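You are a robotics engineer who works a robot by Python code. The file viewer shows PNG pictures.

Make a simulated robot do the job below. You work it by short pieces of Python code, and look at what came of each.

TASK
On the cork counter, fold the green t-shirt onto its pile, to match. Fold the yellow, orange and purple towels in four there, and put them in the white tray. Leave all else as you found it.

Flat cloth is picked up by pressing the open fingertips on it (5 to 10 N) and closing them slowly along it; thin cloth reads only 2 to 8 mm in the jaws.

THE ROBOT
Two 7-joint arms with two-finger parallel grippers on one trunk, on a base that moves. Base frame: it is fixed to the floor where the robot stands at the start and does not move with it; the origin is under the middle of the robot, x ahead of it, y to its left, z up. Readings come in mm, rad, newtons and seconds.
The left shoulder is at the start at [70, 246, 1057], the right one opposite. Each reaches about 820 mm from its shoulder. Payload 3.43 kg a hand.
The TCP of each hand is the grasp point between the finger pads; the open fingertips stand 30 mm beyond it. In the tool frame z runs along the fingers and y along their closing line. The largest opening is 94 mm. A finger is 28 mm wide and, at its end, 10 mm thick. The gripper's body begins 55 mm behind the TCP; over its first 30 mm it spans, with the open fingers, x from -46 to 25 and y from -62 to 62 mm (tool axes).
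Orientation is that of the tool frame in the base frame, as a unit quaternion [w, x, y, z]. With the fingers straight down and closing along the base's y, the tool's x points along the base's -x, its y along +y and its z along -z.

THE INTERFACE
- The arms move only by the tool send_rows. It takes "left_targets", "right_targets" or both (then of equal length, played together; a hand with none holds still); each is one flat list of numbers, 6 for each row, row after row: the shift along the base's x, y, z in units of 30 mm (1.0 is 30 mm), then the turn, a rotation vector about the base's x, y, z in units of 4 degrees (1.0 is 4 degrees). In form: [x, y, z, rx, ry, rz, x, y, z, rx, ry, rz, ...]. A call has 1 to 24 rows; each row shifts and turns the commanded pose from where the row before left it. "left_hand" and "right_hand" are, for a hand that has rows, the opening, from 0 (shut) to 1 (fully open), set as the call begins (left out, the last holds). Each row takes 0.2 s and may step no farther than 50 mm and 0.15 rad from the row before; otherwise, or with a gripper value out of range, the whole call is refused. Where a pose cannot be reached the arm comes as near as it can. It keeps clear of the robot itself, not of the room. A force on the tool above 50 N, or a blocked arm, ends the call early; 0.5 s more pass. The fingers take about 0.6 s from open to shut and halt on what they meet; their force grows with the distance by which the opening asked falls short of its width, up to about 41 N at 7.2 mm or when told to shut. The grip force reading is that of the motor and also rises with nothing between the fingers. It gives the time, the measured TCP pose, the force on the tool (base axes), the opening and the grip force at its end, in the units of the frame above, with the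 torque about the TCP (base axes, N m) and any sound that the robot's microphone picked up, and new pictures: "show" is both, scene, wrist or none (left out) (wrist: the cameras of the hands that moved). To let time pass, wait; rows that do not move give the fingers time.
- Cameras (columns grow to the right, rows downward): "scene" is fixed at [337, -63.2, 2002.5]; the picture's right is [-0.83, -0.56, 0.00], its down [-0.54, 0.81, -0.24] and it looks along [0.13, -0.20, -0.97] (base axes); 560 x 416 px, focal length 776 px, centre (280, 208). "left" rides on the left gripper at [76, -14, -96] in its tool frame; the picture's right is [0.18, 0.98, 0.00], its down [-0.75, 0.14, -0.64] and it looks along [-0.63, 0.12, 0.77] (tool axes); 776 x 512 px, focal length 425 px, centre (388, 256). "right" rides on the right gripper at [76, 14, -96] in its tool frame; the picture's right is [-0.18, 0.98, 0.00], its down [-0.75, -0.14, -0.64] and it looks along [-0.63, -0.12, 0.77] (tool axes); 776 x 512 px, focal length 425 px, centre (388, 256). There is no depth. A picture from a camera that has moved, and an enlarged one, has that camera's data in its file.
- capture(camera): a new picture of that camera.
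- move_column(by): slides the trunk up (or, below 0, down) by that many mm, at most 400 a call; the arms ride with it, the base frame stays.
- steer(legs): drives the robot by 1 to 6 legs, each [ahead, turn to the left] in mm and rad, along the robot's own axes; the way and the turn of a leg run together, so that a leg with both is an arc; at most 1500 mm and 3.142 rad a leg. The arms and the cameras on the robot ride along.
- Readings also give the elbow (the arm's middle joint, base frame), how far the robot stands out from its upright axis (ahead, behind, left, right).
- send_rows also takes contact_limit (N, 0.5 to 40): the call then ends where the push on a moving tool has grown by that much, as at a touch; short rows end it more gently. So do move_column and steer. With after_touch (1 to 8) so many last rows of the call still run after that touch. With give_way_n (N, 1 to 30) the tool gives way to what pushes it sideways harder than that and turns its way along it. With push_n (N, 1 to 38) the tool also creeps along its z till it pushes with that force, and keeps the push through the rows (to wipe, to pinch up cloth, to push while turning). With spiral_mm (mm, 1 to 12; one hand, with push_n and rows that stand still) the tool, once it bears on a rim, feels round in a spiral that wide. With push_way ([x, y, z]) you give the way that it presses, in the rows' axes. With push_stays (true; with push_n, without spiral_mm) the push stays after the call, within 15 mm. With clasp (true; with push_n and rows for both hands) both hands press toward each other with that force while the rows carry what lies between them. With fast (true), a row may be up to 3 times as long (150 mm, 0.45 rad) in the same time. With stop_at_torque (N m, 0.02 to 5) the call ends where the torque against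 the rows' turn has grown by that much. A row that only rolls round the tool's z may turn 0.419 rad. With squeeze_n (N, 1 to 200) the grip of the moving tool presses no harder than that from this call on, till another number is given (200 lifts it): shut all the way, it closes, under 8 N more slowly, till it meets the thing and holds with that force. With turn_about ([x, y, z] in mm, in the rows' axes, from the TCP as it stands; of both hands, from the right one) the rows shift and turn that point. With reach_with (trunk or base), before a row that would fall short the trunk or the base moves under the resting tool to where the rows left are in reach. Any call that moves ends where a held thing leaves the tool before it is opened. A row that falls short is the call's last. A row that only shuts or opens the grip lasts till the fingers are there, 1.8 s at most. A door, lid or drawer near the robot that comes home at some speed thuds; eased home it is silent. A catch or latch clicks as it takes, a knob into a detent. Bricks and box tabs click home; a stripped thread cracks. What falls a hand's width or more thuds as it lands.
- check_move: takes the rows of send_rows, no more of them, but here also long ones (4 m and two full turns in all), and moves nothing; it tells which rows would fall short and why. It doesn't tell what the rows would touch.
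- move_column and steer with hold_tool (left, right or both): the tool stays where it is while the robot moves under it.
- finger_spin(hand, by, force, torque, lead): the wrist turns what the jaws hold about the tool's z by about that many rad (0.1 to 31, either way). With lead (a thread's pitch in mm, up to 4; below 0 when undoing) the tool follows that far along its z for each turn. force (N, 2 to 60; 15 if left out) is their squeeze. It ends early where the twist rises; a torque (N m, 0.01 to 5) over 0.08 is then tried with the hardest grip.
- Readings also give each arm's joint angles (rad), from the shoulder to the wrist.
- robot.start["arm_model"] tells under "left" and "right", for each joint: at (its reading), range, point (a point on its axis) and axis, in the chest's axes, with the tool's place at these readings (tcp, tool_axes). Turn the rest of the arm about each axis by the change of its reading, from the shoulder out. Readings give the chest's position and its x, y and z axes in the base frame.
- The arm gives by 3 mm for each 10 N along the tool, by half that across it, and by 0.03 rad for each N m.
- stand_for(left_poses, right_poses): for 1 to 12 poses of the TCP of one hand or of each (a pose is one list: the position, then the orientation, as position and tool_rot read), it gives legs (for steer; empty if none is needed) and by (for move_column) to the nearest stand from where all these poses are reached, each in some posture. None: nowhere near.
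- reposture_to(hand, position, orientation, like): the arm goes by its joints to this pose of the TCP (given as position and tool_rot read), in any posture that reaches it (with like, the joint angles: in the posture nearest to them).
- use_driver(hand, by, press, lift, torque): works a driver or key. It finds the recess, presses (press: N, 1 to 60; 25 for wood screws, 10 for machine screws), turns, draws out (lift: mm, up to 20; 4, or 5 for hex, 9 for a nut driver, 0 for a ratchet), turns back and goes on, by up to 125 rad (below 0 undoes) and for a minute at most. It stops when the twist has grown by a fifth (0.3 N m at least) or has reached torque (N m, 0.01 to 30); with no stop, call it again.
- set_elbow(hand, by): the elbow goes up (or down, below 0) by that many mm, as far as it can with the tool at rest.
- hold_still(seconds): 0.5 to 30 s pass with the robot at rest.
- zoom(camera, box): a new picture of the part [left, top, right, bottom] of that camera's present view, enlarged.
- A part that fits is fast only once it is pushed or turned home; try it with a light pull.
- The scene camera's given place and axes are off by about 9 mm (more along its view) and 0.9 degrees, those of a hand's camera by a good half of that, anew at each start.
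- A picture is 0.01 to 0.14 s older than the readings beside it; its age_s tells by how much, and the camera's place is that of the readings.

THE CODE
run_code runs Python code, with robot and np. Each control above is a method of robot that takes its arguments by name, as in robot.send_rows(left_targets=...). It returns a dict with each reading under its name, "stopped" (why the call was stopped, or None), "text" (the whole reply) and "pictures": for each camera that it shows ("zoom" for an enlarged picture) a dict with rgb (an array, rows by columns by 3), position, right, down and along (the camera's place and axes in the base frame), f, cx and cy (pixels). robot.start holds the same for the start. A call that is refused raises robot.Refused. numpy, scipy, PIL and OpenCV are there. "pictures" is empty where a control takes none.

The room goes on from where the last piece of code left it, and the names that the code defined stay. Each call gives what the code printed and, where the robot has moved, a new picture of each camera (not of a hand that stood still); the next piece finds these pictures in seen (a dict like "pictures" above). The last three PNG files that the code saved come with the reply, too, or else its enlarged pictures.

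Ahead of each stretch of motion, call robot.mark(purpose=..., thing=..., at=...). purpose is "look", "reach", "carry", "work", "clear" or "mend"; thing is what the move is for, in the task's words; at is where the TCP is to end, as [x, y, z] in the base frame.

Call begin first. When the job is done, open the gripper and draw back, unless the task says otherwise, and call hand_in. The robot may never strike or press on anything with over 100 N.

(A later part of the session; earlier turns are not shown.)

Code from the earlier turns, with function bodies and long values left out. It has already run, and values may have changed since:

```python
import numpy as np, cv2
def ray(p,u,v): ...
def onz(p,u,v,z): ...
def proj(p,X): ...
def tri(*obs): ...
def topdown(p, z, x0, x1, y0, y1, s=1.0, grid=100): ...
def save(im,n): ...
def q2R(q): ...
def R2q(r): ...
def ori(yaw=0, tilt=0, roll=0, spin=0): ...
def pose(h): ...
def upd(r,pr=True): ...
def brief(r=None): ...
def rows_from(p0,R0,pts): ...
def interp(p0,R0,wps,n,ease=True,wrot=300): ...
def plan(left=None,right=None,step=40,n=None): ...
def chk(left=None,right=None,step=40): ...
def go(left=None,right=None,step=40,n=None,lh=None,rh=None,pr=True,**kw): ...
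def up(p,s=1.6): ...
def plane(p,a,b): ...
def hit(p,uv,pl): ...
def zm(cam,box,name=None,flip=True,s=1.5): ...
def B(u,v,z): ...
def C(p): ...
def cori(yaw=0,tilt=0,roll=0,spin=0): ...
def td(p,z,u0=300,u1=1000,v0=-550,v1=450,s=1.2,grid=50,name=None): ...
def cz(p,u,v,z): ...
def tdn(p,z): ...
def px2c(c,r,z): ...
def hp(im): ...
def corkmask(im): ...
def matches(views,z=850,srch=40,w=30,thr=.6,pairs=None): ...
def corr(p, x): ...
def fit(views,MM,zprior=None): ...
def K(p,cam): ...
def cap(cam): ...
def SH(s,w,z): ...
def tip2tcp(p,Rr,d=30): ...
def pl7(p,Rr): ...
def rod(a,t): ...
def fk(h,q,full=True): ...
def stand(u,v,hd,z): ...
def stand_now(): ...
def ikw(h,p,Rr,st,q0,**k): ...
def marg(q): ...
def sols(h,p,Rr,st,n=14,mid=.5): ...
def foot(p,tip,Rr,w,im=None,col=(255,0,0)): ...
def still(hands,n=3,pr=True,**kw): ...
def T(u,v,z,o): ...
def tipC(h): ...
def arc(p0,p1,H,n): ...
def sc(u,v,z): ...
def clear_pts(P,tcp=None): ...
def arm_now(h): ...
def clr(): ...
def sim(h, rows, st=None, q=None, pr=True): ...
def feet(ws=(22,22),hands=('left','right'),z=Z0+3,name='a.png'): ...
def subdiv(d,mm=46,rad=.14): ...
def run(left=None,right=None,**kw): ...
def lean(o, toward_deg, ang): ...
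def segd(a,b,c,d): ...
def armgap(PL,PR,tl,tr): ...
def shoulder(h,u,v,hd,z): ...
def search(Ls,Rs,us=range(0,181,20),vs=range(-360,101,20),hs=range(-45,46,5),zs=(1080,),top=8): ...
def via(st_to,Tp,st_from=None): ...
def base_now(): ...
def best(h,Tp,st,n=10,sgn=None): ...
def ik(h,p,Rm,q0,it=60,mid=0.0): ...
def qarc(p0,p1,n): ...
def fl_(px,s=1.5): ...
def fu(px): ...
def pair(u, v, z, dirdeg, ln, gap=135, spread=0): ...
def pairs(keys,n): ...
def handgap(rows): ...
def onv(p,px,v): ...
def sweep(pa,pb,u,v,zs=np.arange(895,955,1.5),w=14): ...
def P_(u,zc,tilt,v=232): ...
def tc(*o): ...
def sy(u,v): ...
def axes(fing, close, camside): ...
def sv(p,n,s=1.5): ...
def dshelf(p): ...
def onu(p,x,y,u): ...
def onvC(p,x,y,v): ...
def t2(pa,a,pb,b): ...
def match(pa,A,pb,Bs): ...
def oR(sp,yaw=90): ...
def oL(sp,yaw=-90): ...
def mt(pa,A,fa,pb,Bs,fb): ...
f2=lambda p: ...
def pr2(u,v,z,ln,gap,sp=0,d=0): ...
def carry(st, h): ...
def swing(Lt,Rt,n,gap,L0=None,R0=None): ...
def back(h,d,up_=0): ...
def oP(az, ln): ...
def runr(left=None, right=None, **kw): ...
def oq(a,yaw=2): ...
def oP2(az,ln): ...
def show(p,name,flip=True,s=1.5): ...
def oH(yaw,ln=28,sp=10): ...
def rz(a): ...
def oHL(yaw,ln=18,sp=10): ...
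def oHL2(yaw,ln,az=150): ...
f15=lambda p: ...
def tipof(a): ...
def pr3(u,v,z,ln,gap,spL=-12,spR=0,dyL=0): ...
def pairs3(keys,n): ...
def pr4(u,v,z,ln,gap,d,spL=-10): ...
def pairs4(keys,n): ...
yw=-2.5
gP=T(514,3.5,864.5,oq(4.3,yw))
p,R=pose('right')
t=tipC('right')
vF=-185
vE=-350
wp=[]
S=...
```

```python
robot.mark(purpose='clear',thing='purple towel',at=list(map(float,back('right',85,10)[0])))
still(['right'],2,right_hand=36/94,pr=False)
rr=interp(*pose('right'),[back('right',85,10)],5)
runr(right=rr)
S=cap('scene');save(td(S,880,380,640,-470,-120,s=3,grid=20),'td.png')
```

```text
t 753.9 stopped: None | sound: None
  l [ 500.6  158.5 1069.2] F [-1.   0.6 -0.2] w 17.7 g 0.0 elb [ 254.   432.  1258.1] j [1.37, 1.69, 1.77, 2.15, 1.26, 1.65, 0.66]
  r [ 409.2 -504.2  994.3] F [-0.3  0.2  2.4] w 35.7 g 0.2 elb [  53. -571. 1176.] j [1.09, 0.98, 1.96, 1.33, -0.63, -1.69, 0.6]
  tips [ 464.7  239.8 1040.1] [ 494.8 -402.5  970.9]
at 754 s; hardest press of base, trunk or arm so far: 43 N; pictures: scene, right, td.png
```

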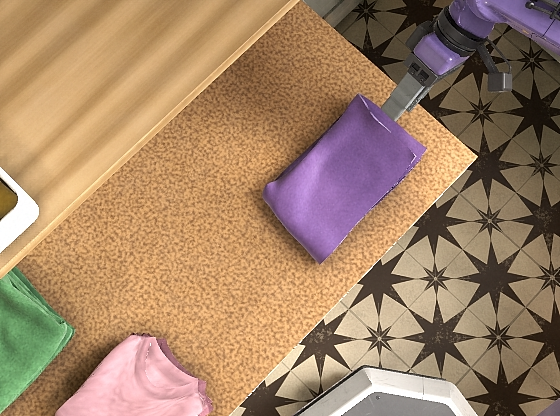

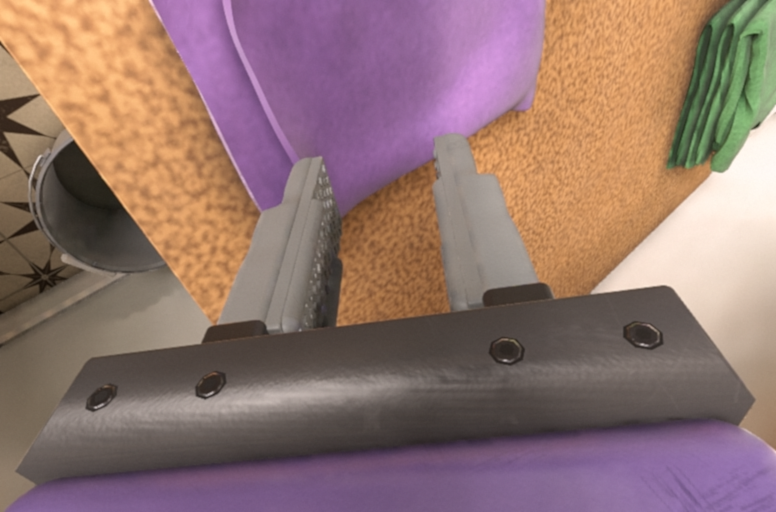

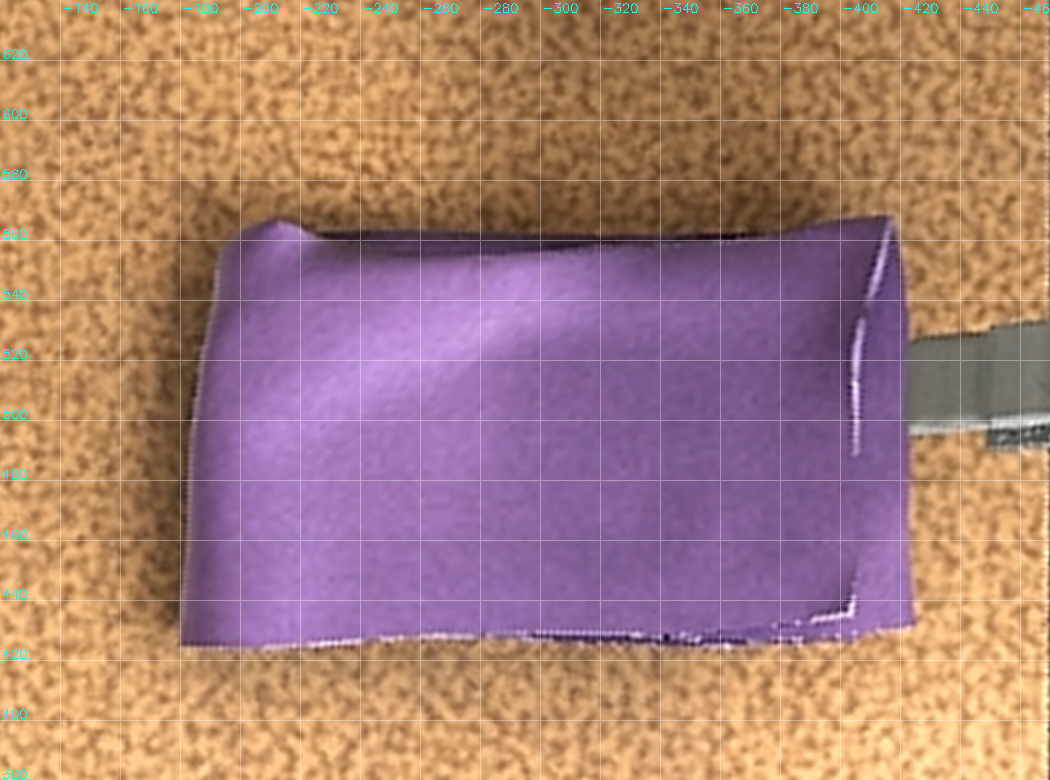

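```python
pl0,ol0=pose('left');pr0,or0=pose('right')
oG=oP2(88,14)
preL=T(495,-213,908,oG)
wl=[T(485,-60,985,oP2(98,14)),T(494,-200,945,oG),preL]
wr=[T(480,-430,1080,lean(cori(20),-95,45)),T(500,-400,1250,lean(cori(50),-105,55)),T(520,-370,1370,oR(60,72))]
n=16
lr=interp(pl0,ol0,wl,n);rr=interp(pr0,or0,wr,n)
sim('left',lr);sim('right',rr);print(handgap(lr),handgap(rr))
if runr(left=lr,right=rr,check=True):
    robot.mark(purpose='reach',thing='purple towel',at=list(map(float,T(495,-213,871,oG)[0])))
    runr(left=lr,right=rr,lh=62/94,rh=80/94);clr()
    Lp=cap('left')
    im=foot(Lp,B(495,-213,874),oG,62);save(cv2.resize(im[::-1,::-1].copy(),None,fx=1.5,fy=1.5),'foot.png')
```

```text
left err 0 margin 0.32 gaps [123, 121, 118, 116, 114, 112, 109, 107, 104, 101, 97, 93, 90, 87, 90, 96] elbow end [ 398.  158. 1164.] [1.27, 0.19, 1.59, 1.35, 0.93, 1.46, 0.89]
right err 0 margin 0.25 gaps [95, 99, 104, 108, 112, 114, 120, 128, 138, 149, 162, 177, 193, 211, 194, 184] elbow end [ 197. -538. 1273.] [1.58, 0.85, 2.32, 1.21, -0.27, -2.03, -0.13]
hand: shelf gap 61, lowest z 975 hand: shelf gap 80, lowest z 1010
16 every row is in reach
t 757.6 stopped: None | sound: None
  l [ 449.3 -293.1  937. ] F [-0.6  0.9 -0.3] w 61.6 g 0.1 elb [ 420.   83. 1163.] j [1.26, 0.19, 1.59, 1.35, 0.93, 1.46, 0.89]
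  r [ 431.5 -481.5 1384.9] F [-1.  0.  4.] w 79.5 g 0.1 elb [  82. -569. 1289.] j [1.69, 0.91, 2.11, 1.21, -0.19, -1.94, -0.22]
  tips [ 494.9 -213.6  907.9] [ 520.  -370.  1369.9]
   left elbow [ 398.  158. 1163.] wrist [ 497. -160. 1121.] shelf gap [179.  96.  98.]
   right elbow [ 185. -544. 1290.] wrist [ 461. -551. 1480.] shelf gap [399. 184. 186.]
at 758 s; hardest press of base, trunk or arm so far: 43 N; pictures: scene, right, left, foot.png
```

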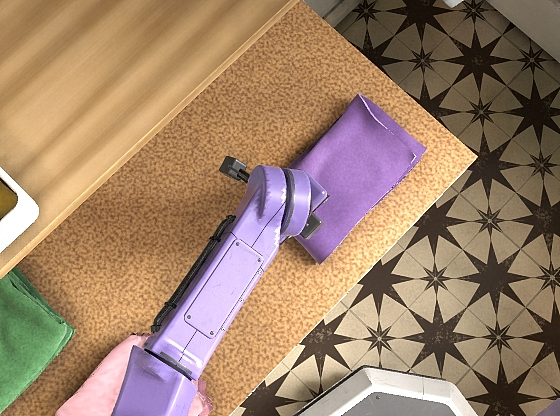

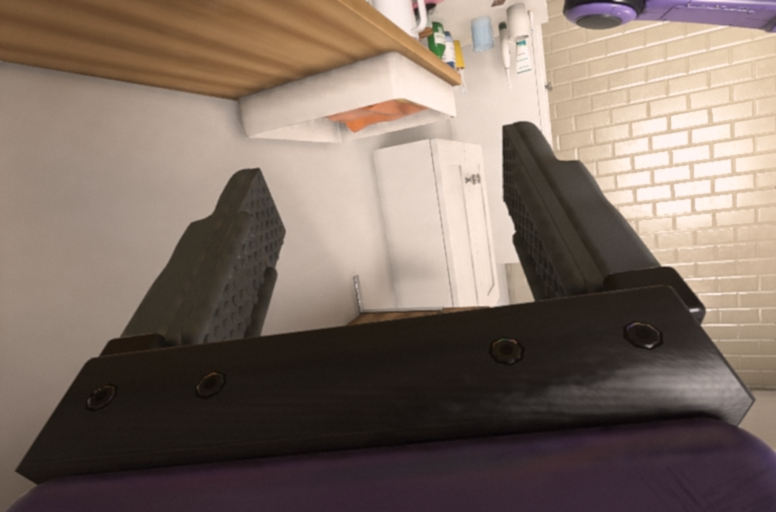

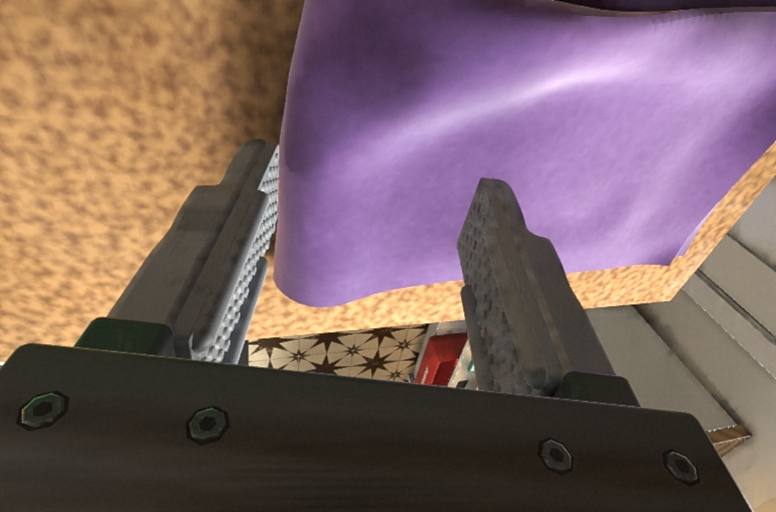

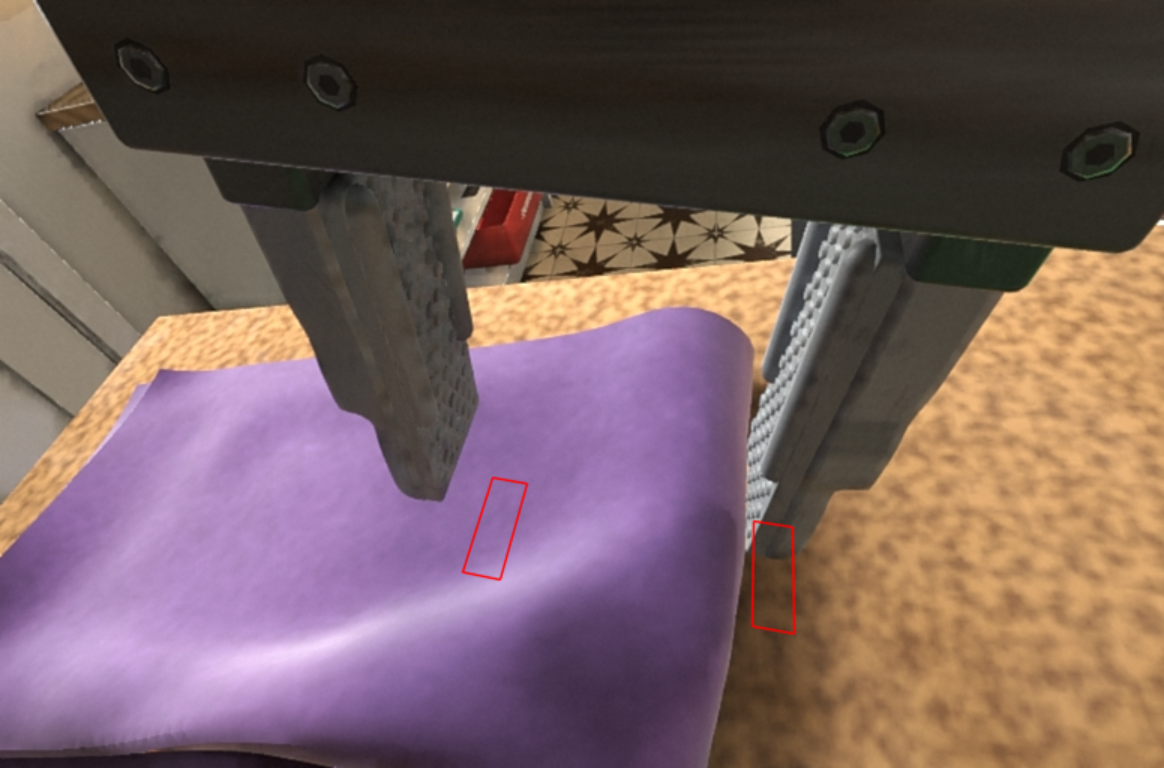

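```python
p,R=pose('left')
g1=T(495,-211,880,oG);g2=T(495,-212,871,oG);g3=T(495,-212,868,oG)
runr(left=interp(p,R,[g1],2)+[g2])
runr(left=[g2]+interp(*g2,[g3],3,ease=False)+[g3],lh=0,squeeze_n=27)
Zl=K(zm('left',[160,0,620,303],'Zl.png'),'left')
```

```text
t 758.6 stopped: None | sound: None
  l [ 450.4 -291.7  900.3] F [-1.2  1.1  1. ] w 61.6 g 0.0 elb [ 413.    80.1 1146. ] j [1.21, 0.17, 1.57, 1.29, 0.92, 1.4, 0.87]
  r [ 431.3 -481.5 1384.7] F [-1.  -0.1  4.1] w 79.5 g 0.1 elb [  82. -569. 1289.] j [1.69, 0.91, 2.11, 1.21, -0.19, -1.94, -0.22]
  tips [ 495.7 -212.   871.2] [ 519.8 -370.1 1369.8]
t 760.5 stopped: None | sound: None
  l [ 449.3 -290.7  899.7] F [-0.5  3.1  7.7] w 18.4 g 16.9 elb [ 413.   81. 1146.] j [1.2, 0.17, 1.57, 1.29, 0.91, 1.39, 0.89]
  r [ 430.6 -480.3 1385.2] F [-0.7 -0.5  4.1] w 79.5 g 0.1 elb [  82. -569. 1289.] j [1.69, 0.91, 2.11, 1.21, -0.19, -1.94, -0.22]
  tips [ 494.6 -211.3  870.6] [ 518.9 -369.  1370.2]
at 761 s; hardest press of base, trunk or arm so far: 43 N; pictures: scene, left, Zl.png
```

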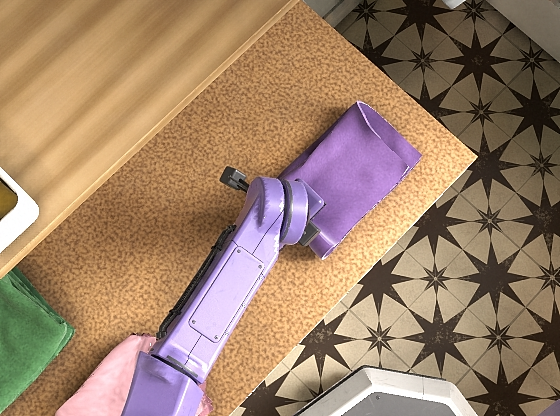

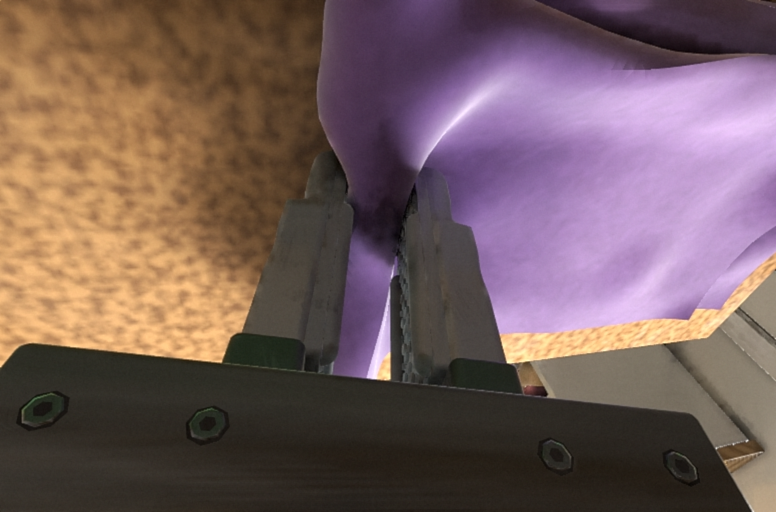

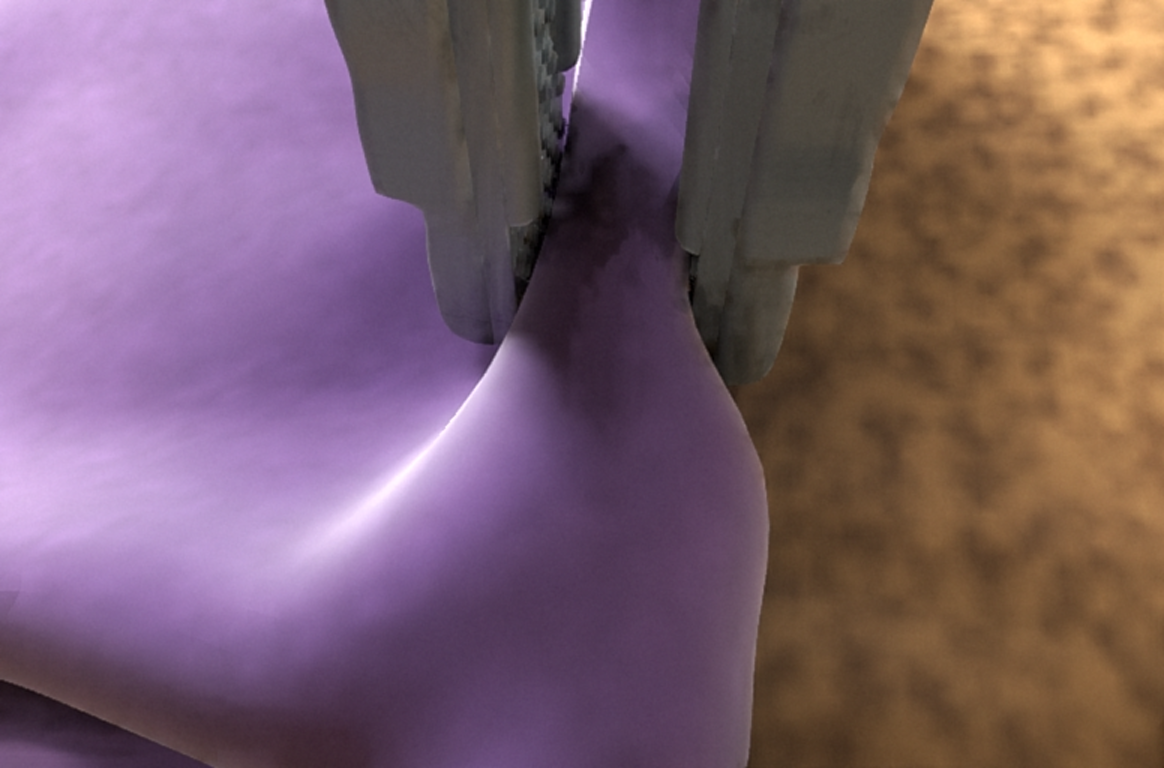

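```python
p,R=pose('left')
VT=140
wl=[T(498,-240,950,oP2(88,14)),T(492,-280,1045,oP2(90,14)),T(475,-258,1150,oP2(100,18)),T(480,-80,1330,oP2(148,32)),T(515,90,1458,oP2(175,52)),T(572,VT,1497,oP2(180,63))]
lr=interp(p,R,wl,30)
sim('left',lr);print(handgap(lr))
if runr(left=lr,check=True):
    robot.mark(purpose='carry',thing='purple towel',at=list(map(float,T(703,VT,1272,oP2(180,20))[0])))
    r=runr(left=lr,lh=0,squeeze_n=30);clr()
    upd(robot.hold_still(seconds=1.5),False)
    Za=K(zm('right',[380,70,660,255],'Za.png'),'right');Rh=cap('right');show(Rh,'Rh.png')
```

```text
left err 0 margin 0.37 gaps [107, 93, 84, 81, 83, 88, 90, 99, 112, 129, 147, 163, 180, 189, 195, 202, 211, 221, 228, 228, 228, 224, 220, 217, 214, 211, 206, 191, 176, 167] elbow end [ 301.  379. 1373.] [2.24, 0.97, 1.89, 1.81, 0.5, 2.11, 1.73]
hand: shelf gap 39, lowest z 952
30 every row is in reach
t 767.9 stopped: None | sound: None
  l [ 561.7   38.1 1507.7] F [-0.5  1.6 -3.5] w 10.5 g 21.5 elb [ 366.  317. 1371.] j [2.22, 0.97, 1.9, 1.82, 0.49, 2.12, 1.71]
  r [ 431.2 -481.4 1384.7] F [-0.7 -0.5  4.6] w 79.5 g 0.0 elb [  82. -569. 1289.] j [1.69, 0.91, 2.12, 1.21, -0.19, -1.94, -0.22]
  tips [ 572.   139.8 1493.9] [ 519.7 -370.  1369.8]
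   left elbow [ 303.  378. 1371.] wrist [ 377.  140. 1595.] shelf gap [312. 206. 168.]
   right elbow [ 184. -544. 1289.] wrist [ 461. -551. 1480.] shelf gap [400. 184. 186.]
at 770 s; hardest press of base, trunk or arm so far: 43 N; pictures: scene, left, Za.png, Rh.png
```

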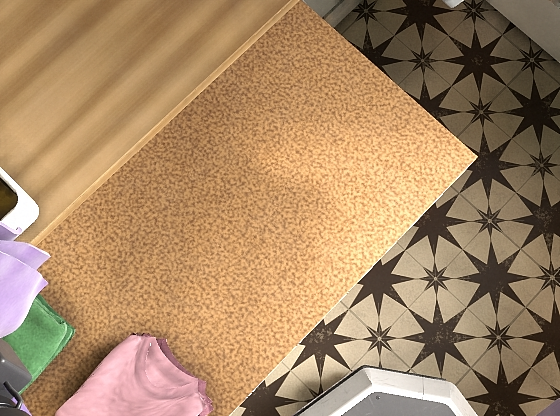

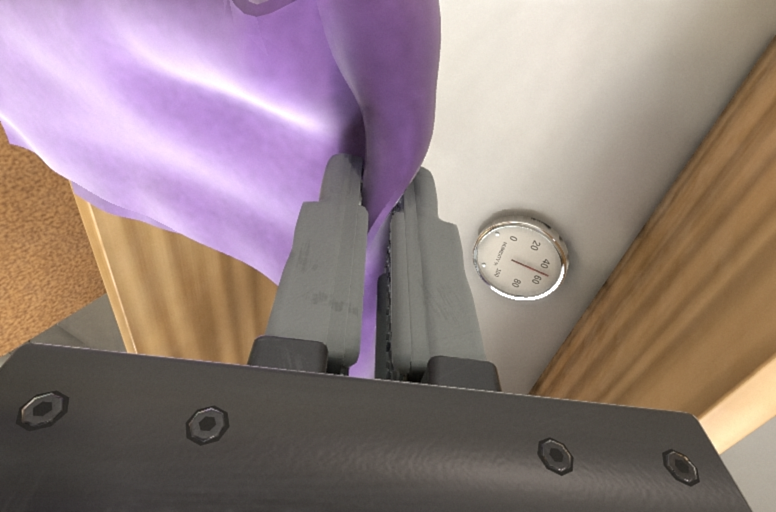

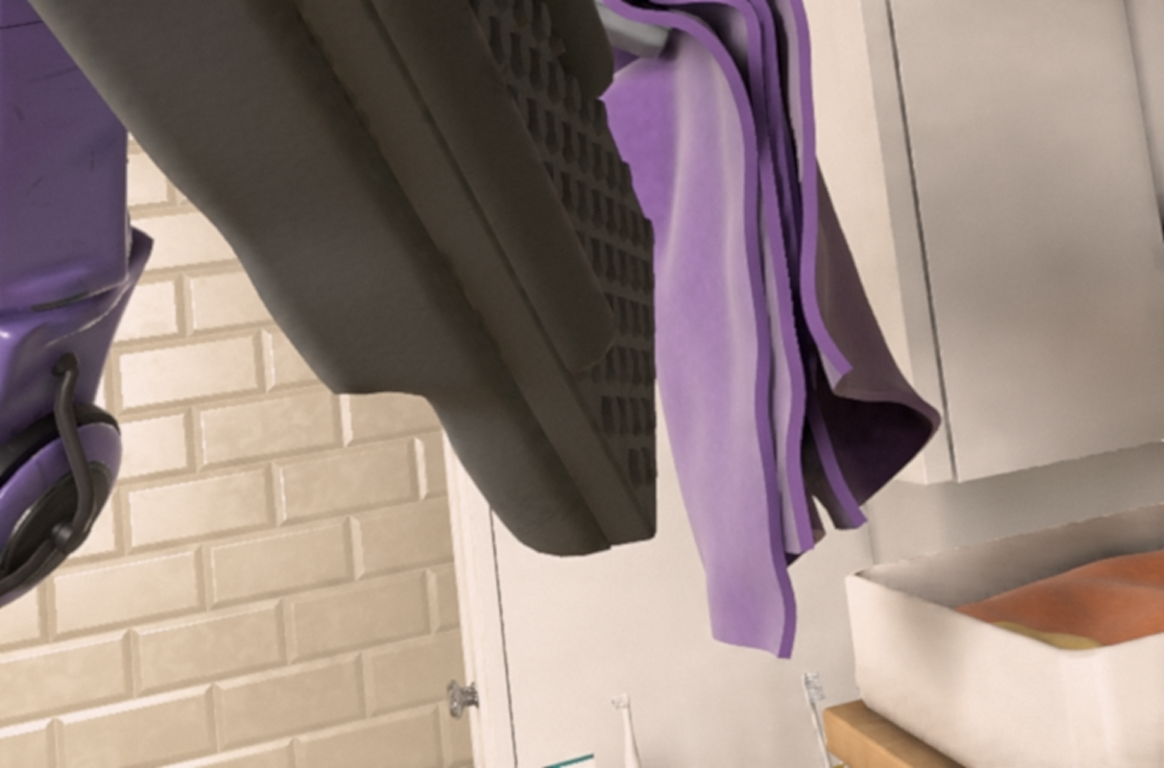

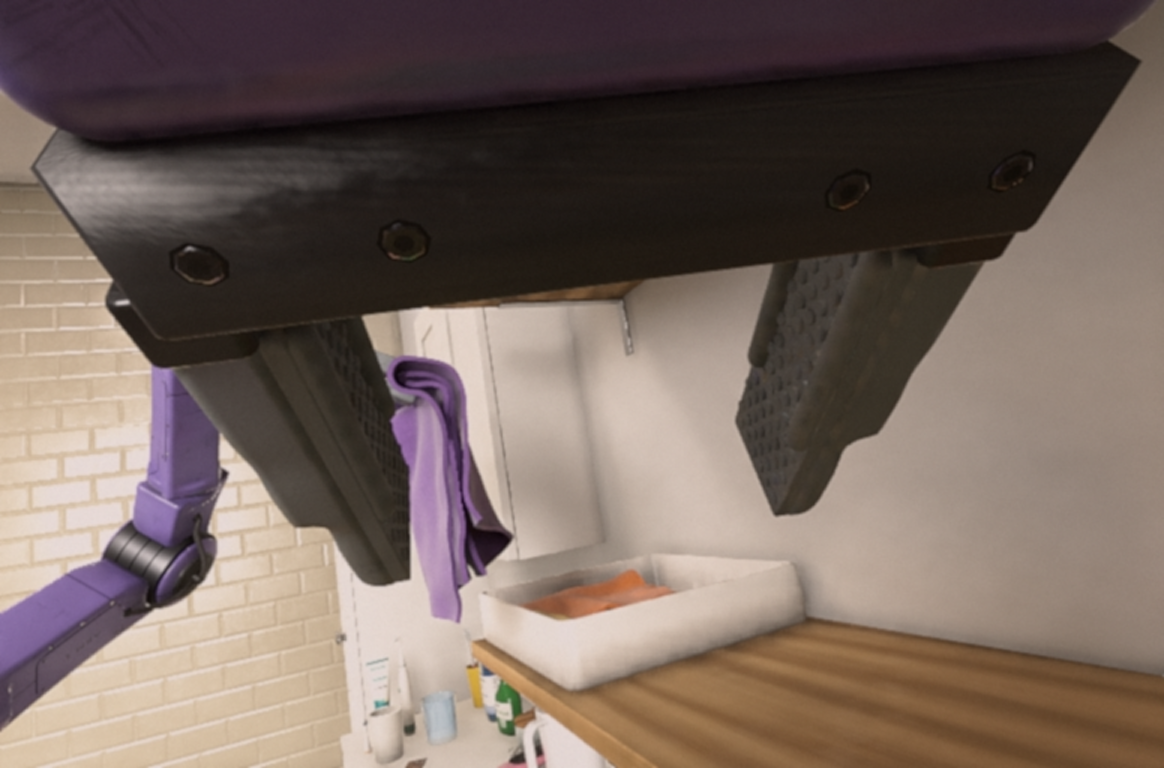

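```python
for px,vs in [((785,657),(65,80)),((712,640),(180,210)),((810,548),(70,90)),((860,525),(70,90)),((845,372),(70,90)),((938,420),(130,170,210))]:
    print(px,[onvC(Za,*fl_(px),v).round().tolist() for v in vs])
p,R=pose('left')
w=[T(640,VT,1503,oP2(180,70)),T(705,VT,1502,oP2(180,74)),T(800,VT,1484,oP2(180,75)),T(884,VT,1466,oP2(180,76))]
rows=interp(p,R,w,12);sim('left',rows);print(handgap(rows));runr(left=rows,check=True)
```

```text
(785, 657) [[568.0, 65.0, 1276.0], [571.0, 80.0, 1274.0]]
(712, 640) [[565.0, 180.0, 1269.0], [569.0, 210.0, 1265.0]]
(810, 548) [[581.0, 70.0, 1306.0], [586.0, 90.0, 1304.0]]
(860, 525) [[598.0, 70.0, 1310.0], [603.0, 90.0, 1308.0]]
(845, 372) [[600.0, 70.0, 1359.0], [605.0, 90.0, 1358.0]]
(938, 420) [[646.0, 130.0, 1335.0], [658.0, 170.0, 1333.0], [669.0, 210.0, 1330.0]]
left err 0 margin 0.53 gaps [156, 134, 114, 95, 79, 68, 63, 62, 59, 62, 70, 74] elbow end [ 394.  222. 1348.] [1.88, 0.39, 2.03, 0.62, 0.48, 1.04, 1.71]
hand: shelf gap 52, lowest z 1426
12 every row is in reach
at 771 s; hardest press of base, trunk or arm so far: 43 N; pictures: scene
```

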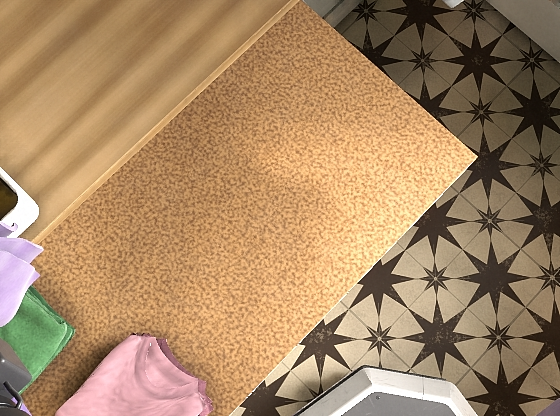

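```python
Lh=cap('left')
for px in [(521,258),(521,216),(521,300),(474,258),(568,258)]: print(px,np.round(onu(Lh,*px,920)))
```

```text
(521, 258) [ 920.  -91. 1553.]
(521, 216) [ 920.  -38. 1532.]
(521, 300) [ 920. -152. 1577.]
(474, 258) [ 920. -121. 1500.]
(568, 258) [ 920.  -65. 1601.]
at 771 s; hardest press of base, trunk or arm so far: 43 N; pictures: none, as the robot has not moved
```

```python
p,R=pose('left')
w=[T(640,VT,1503,oP2(180,70)),T(705,VT,1503,oP2(180,74)),T(800,VT,1490,oP2(180,75)),T(883,VT,1476,oP2(180,76))]
rows=interp(p,R,w,13)
w2=[T(882,VT,1458,oP2(180,74)),T(860,VT,1443,oP2(180,69)),T(836,VT,1420,oP2(180,63)),T(812,VT,1392,oP2(180,58))]
rows+=[w[-1],w2[0]]+interp(*w2[0],w2[1:],6,ease=False)
sim('left',rows)
if runr(left=rows,check=True):
    runr(left=rows);clr()
    Za=K(zm('right',[200,50,500,248],'Za.png'),'right')
```

```text
left err 0 margin 0.53 gaps [157, 137, 119, 101, 85, 72, 62, 58, 56, 53, 55, 61, 64, 64, 74, 72, 71, 72, 74, 79, 84] elbow end [ 382.  287. 1329.] [1.85, 0.63, 1.93, 1.07, 0.51, 1.53, 1.68]
21 every row is in reach
t 775.4 stopped: None | sound: None
  l [ 798.9   -6.2 1407.3] F [-0.3  1.8 -2.2] w 10.2 g 23.6 elb [ 428.  216. 1328.] j [1.84, 0.64, 1.93, 1.09, 0.51, 1.51, 1.71]
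  r [ 431.4 -481.7 1384.5] F [-1.2 -0.3  5.1] w 79.5 g 0.0 elb [  82.  -569.1 1290. ] j [1.69, 0.91, 2.12, 1.21, -0.19, -1.94, -0.22]
  tips [ 812.3  139.5 1391.7] [ 520.  -370.3 1369.6]
   left elbow [ 382.  290. 1328.] wrist [ 624.  140. 1505.] shelf gap [222.  88.  90.]
   right elbow [ 184. -545. 1290.] wrist [ 461. -551. 1480.] shelf gap [400. 184. 186.]
at 776 s; hardest press of base, trunk or arm so far: 43 N; pictures: scene, left, Za.png
```

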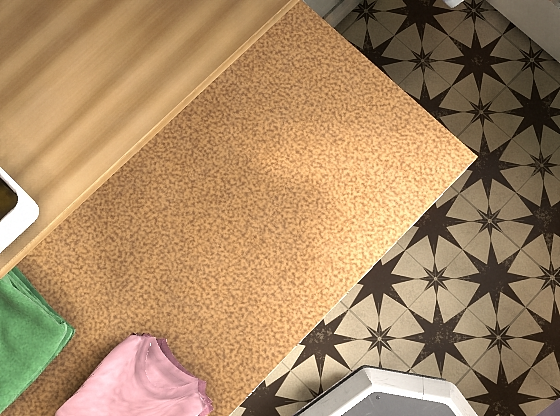

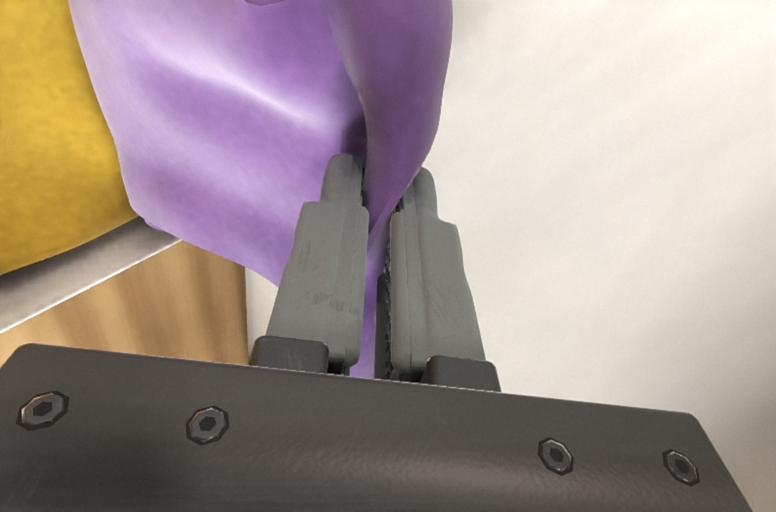

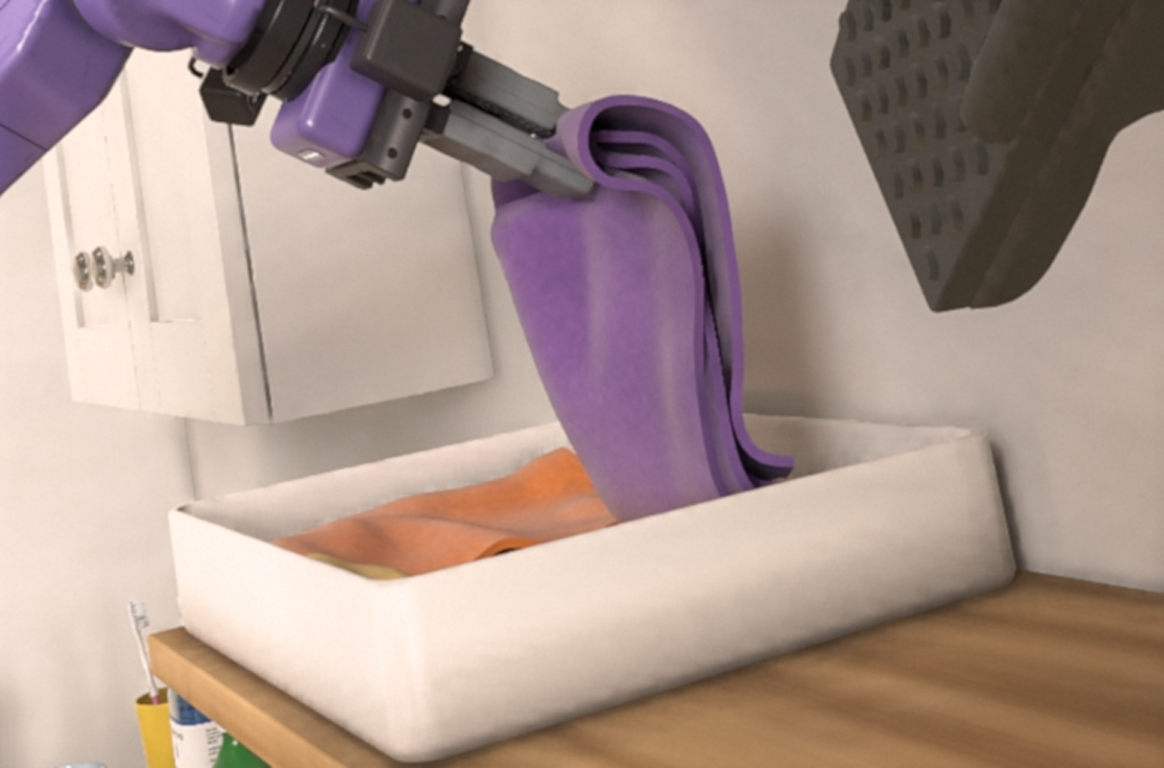

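```python
p,R=pose('left')
w=[T(772,VT,1349,oP2(180,49)),T(736,VT,1311,oP2(180,35)),T(709,VT,1282,oP2(180,20))]
rows=interp(p,R,w,9)
sim('left',rows)
if runr(left=rows,check=True):
    runr(left=rows);clr()
    Za=K(zm('right',[220,50,520,248],'Za.png'),'right')
```

```text
left err 0 margin 0.65 gaps [90, 97, 101, 101, 102, 102, 101, 103, 104] elbow end [ 375.  296. 1341.] [1.93, 0.67, 1.71, 1.08, 0.7, 2.15, 1.4]
9 every row is in reach
t 778.2 stopped: None | sound: None
  l [ 712.3   10.9 1311.8] F [ 0.   0.4 -1.6] w 10.2 g 23.5 elb [ 422.  221. 1344.] j [1.94, 0.66, 1.7, 1.07, 0.72, 2.15, 1.39]
  r [ 431.2 -481.2 1384.8] F [-1.3 -0.2  4.9] w 79.5 g 0.1 elb [  82.  -569.1 1290. ] j [1.69, 0.91, 2.12, 1.21, -0.19, -1.94, -0.22]
  tips [ 708.4  140.4 1283.5] [ 519.7 -369.8 1369.9]
   left elbow [ 375.  295. 1344.] wrist [ 635.  142. 1490.] shelf gap [236. 103. 105.]
   right elbow [ 184. -544. 1290.] wrist [ 461. -551. 1480.] shelf gap [400. 184. 186.]
at 778 s; hardest press of base, trunk or arm so far: 43 N; pictures: scene, left, Za.png
```

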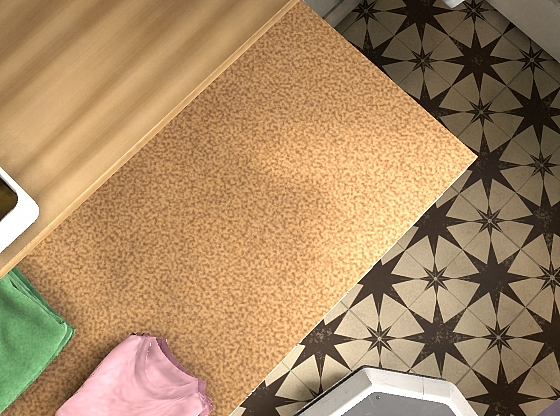

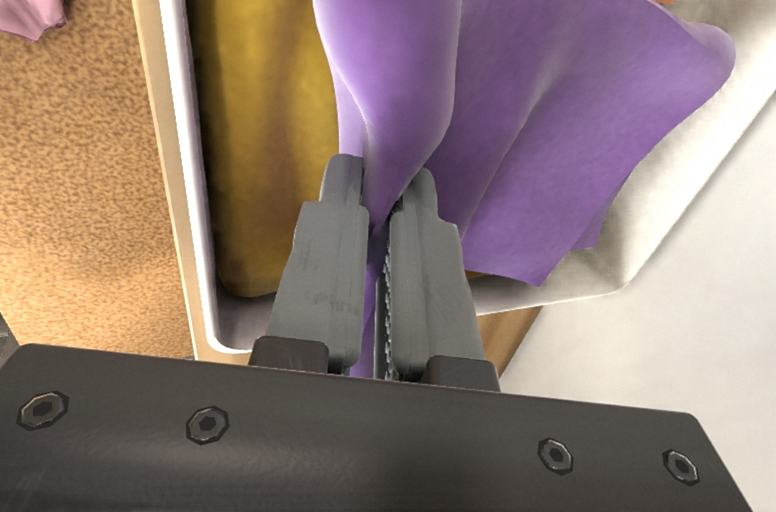

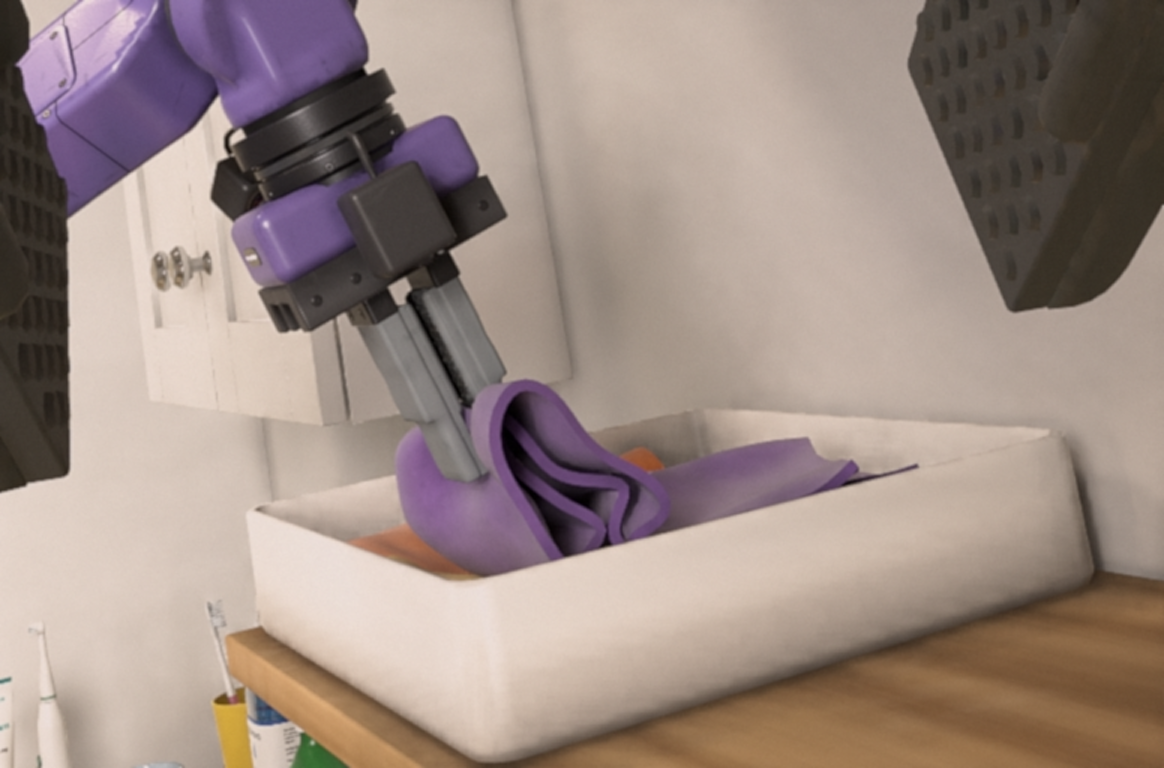

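```python
print([onvC(Za,*fl_(px),70).round().tolist() for px in [(855,462),(915,467),(525,380),(668,505),(550,560)]])
p,R=pose('left')
rows=interp(p,R,[T(697,VT,1269,oP2(180,48))],5)
sim('left',rows);print(handgap(rows))
if runr(left=rows,check=True):
    runr(left=rows)
    Za=K(zm('right',[220,50,520,248],'Za.png'),'right')
```

```text
[[835.0, 70.0, 1264.0], [863.0, 70.0, 1256.0], [700.0, 70.0, 1320.0], [750.0, 70.0, 1265.0], [699.0, 70.0, 1256.0]]
left err 0 margin 0.7 gaps [110, 129, 149, 137, 130] elbow end [ 337.  378. 1284.] [1.71, 1.0, 1.87, 1.75, 0.53, 1.73, 1.92]
hand: shelf gap 82, lowest z 1279
5 every row is in reach
t 779.7 stopped: None | sound: None
  l [ 688.6   14.8 1288.5] F [-0.3  1.6 -1.6] w 10.0 g 23.4 elb [ 398.9  311.  1285. ] j [1.72, 1.01, 1.86, 1.76, 0.53, 1.73, 1.93]
  r [ 431.3 -481.3 1384.7] F [-0.6 -0.2  5.1] w 79.5 g 0.1 elb [  82.  -569.1 1290. ] j [1.69, 0.91, 2.12, 1.21, -0.19, -1.94, -0.22]
  tips [ 696.7  140.1 1268.4] [ 519.8 -369.9 1369.8]
at 780 s; hardest press of base, trunk or arm so far: 43 N; pictures: scene, left, Za.png
```

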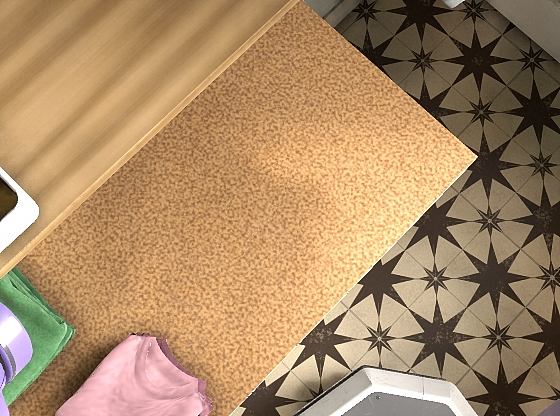

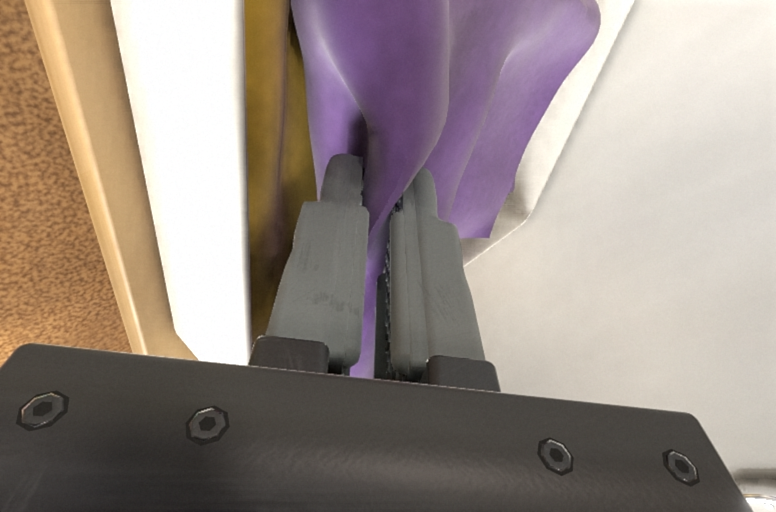

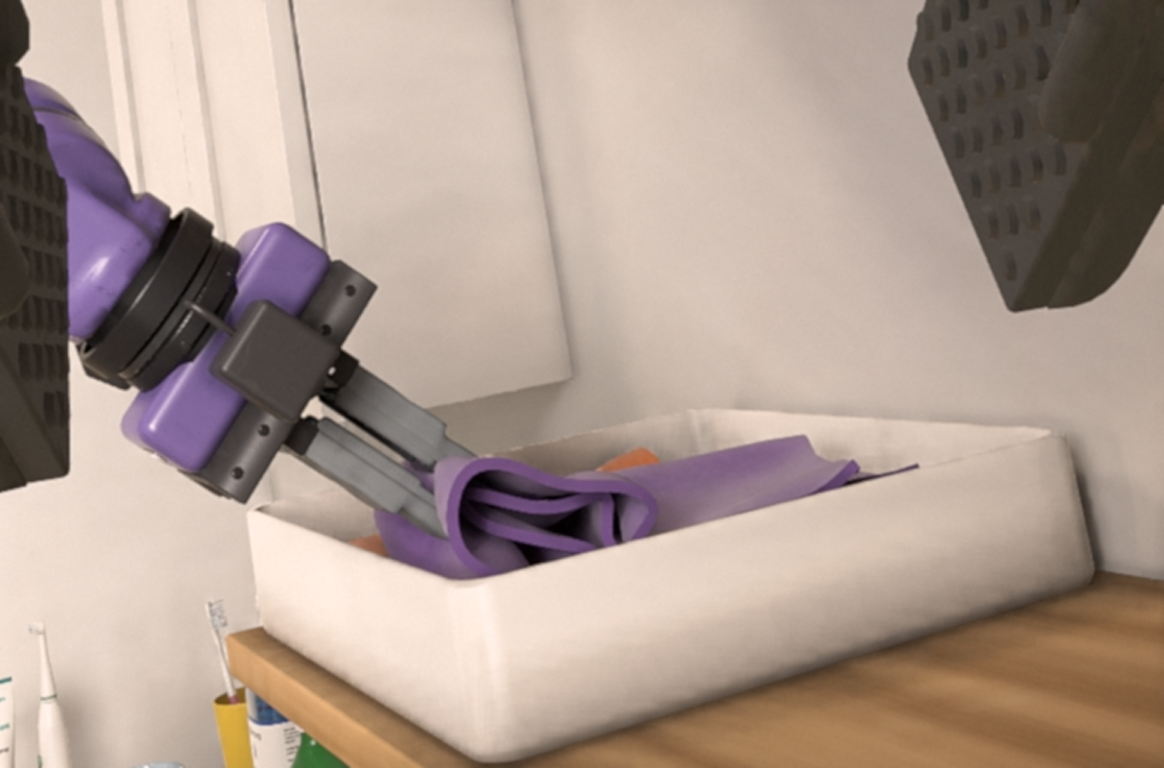

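```python
p,R=pose('left')
w=[T(722,VT,1315,oP2(180,54)),T(780,VT,1378,oP2(180,63)),T(832,VT,1422,oP2(180,70)),T(862,VT,1436,oP2(180,74))]
rows=interp(p,R,w,11)
sim('left',rows)
if runr(left=rows,check=True):
    robot.mark(purpose='mend',thing='purple towel',at=list(map(float,T(702,VT,1274,oP2(180,52))[0])))
    runr(left=rows)
    Za=K(zm('right',[200,50,500,248],'Za.png'),'right')
```

```text
left err 0 margin 0.58 gaps [137, 149, 161, 149, 136, 124, 114, 104, 97, 96, 96] elbow end [ 391.  266. 1325.] [1.81, 0.56, 1.98, 0.93, 0.44, 1.16, 1.82]
11 every row is in reach
t 782.4 stopped: None | sound: None
  l [ 845.9  -14.4 1444. ] F [-0.9  2.5 -3.6] w 10.0 g 22.4 elb [ 433.  189. 1325.] j [1.81, 0.55, 1.99, 0.92, 0.44, 1.16, 1.81]
  r [ 431.4 -481.4 1384.6] F [-1.1 -0.2  4.9] w 79.5 g 0.0 elb [  82. -569. 1289.] j [1.69, 0.91, 2.11, 1.21, -0.19, -1.94, -0.22]
  tips [ 863.2  140.  1435.7] [ 519.9 -370.  1369.7]
at 783 s; hardest press of base, trunk or arm so far: 43 N; pictures: scene, left, Za.png
```

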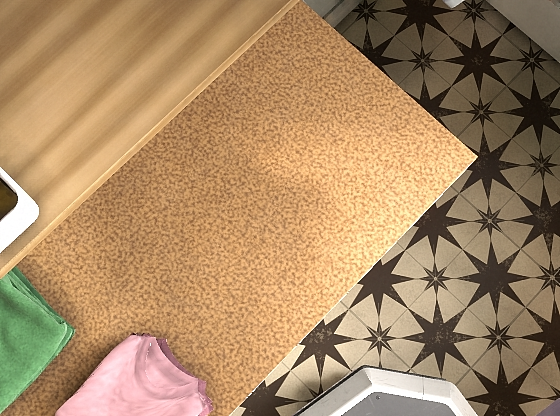

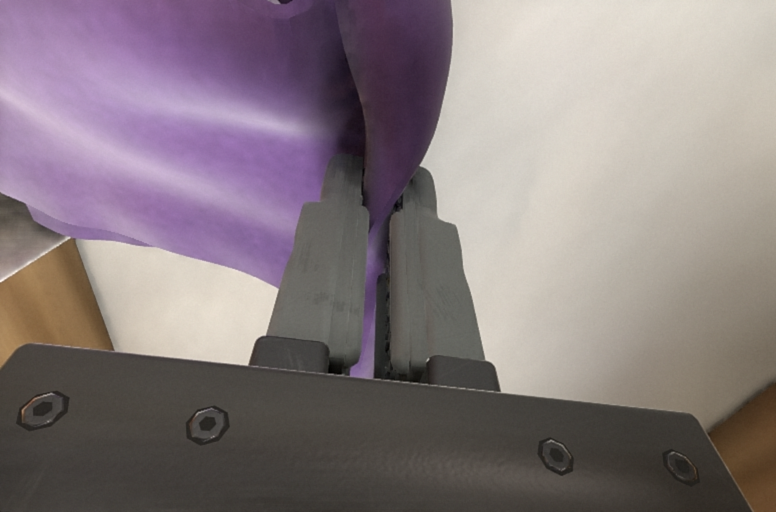

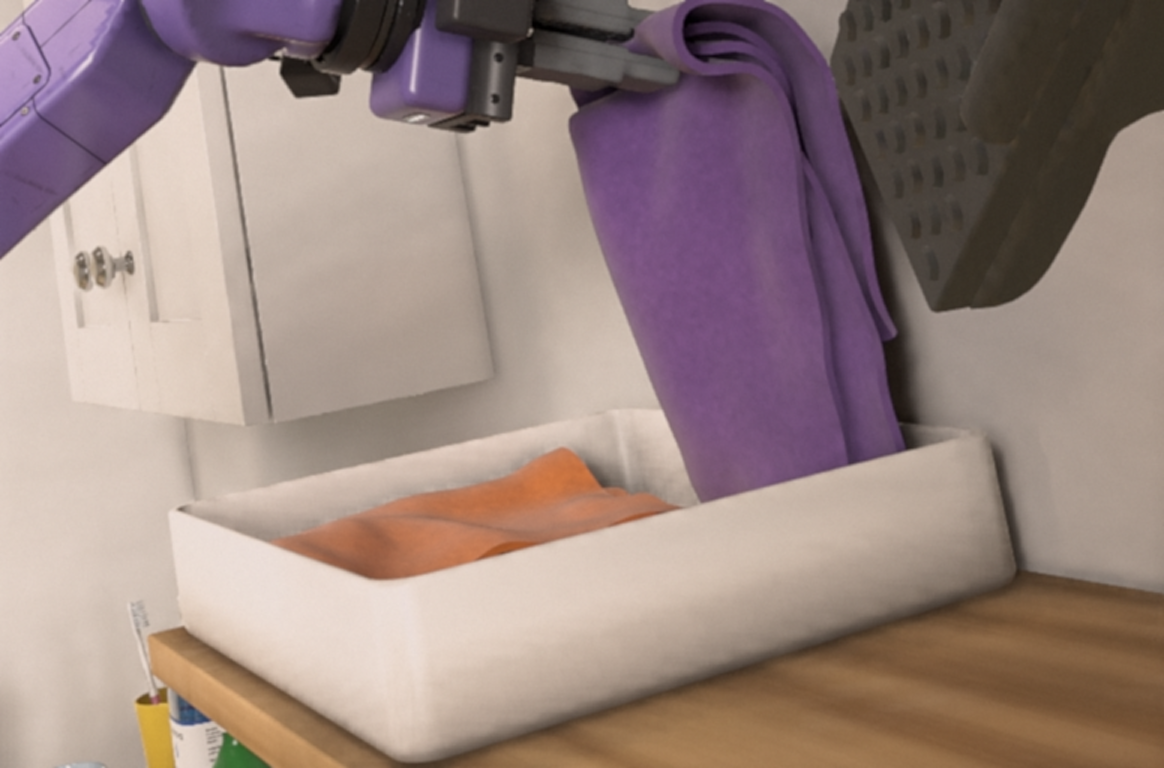

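```python
for px in [(893,337),(903,448),(848,462),(705,500)]: print(px,[onvC(Za,*fl_(px),v).round().tolist() for v in (60,75,90,200)])
```

```text
(893, 337) [[895.0, 60.0, 1303.0], [907.0, 75.0, 1301.0], [918.0, 90.0, 1299.0], [1002.0, 200.0, 1286.0]]
(903, 448) [[889.0, 60.0, 1259.0], [901.0, 75.0, 1256.0], [912.0, 90.0, 1253.0], [995.0, 200.0, 1232.0]]
(848, 462) [[862.0, 60.0, 1259.0], [872.0, 75.0, 1256.0], [883.0, 90.0, 1253.0], [960.0, 200.0, 1232.0]]
(705, 500) [[794.0, 60.0, 1258.0], [803.0, 75.0, 1255.0], [811.0, 90.0, 1253.0], [876.0, 200.0, 1231.0]]
at 783 s; hardest press of base, trunk or arm so far: 43 N; pictures: none, as the robot has not moved
```

```python
p,R=pose('left')
w=[T(857,VT,1412,oP2(180,74)),T(846,VT,1392,oP2(180,74)),T(815,VT,1374,oP2(180,72)),T(776,VT,1348,oP2(180,68)),T(739,VT,1318,oP2(180,62)),T(716,VT,1292,oP2(180,56)),T(706,VT,1276,oP2(180,52))]
rows=interp(p,R,w,16)
sim('left',rows);print(handgap(rows))
if runr(left=rows,check=True):
    runr(left=rows)
    Za=K(zm('right',[220,50,520,248],'Za.png'),'right')
```

```text
left err 0 margin 0.58 gaps [104, 119, 132, 142, 147, 152, 158, 156, 152, 148, 144, 141, 137, 134, 130, 128] elbow end [ 337.  379. 1279.] [1.69, 1.01, 1.89, 1.76, 0.49, 1.68, 1.96]
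hand: shelf gap 77, lowest z 1279
16 every row is in reach
t 787.3 stopped: None | sound: None
  l [ 696.1   13.5 1294.4] F [-0.3  1.3 -2.5] w 10.0 g 22.4 elb [ 399.  312. 1278.] j [1.68, 1.01, 1.89, 1.77, 0.48, 1.67, 1.96]
  r [ 431.3 -481.4 1384.7] F [-1.2 -0.1  4.9] w 79.5 g 0.1 elb [  82. -569. 1289.] j [1.69, 0.91, 2.11, 1.21, -0.19, -1.94, -0.22]
  tips [ 705.8  140.1 1276.1] [ 519.8 -370.  1369.8]
at 787 s; hardest press of base, trunk or arm so far: 43 N; pictures: scene, left, Za.png
```

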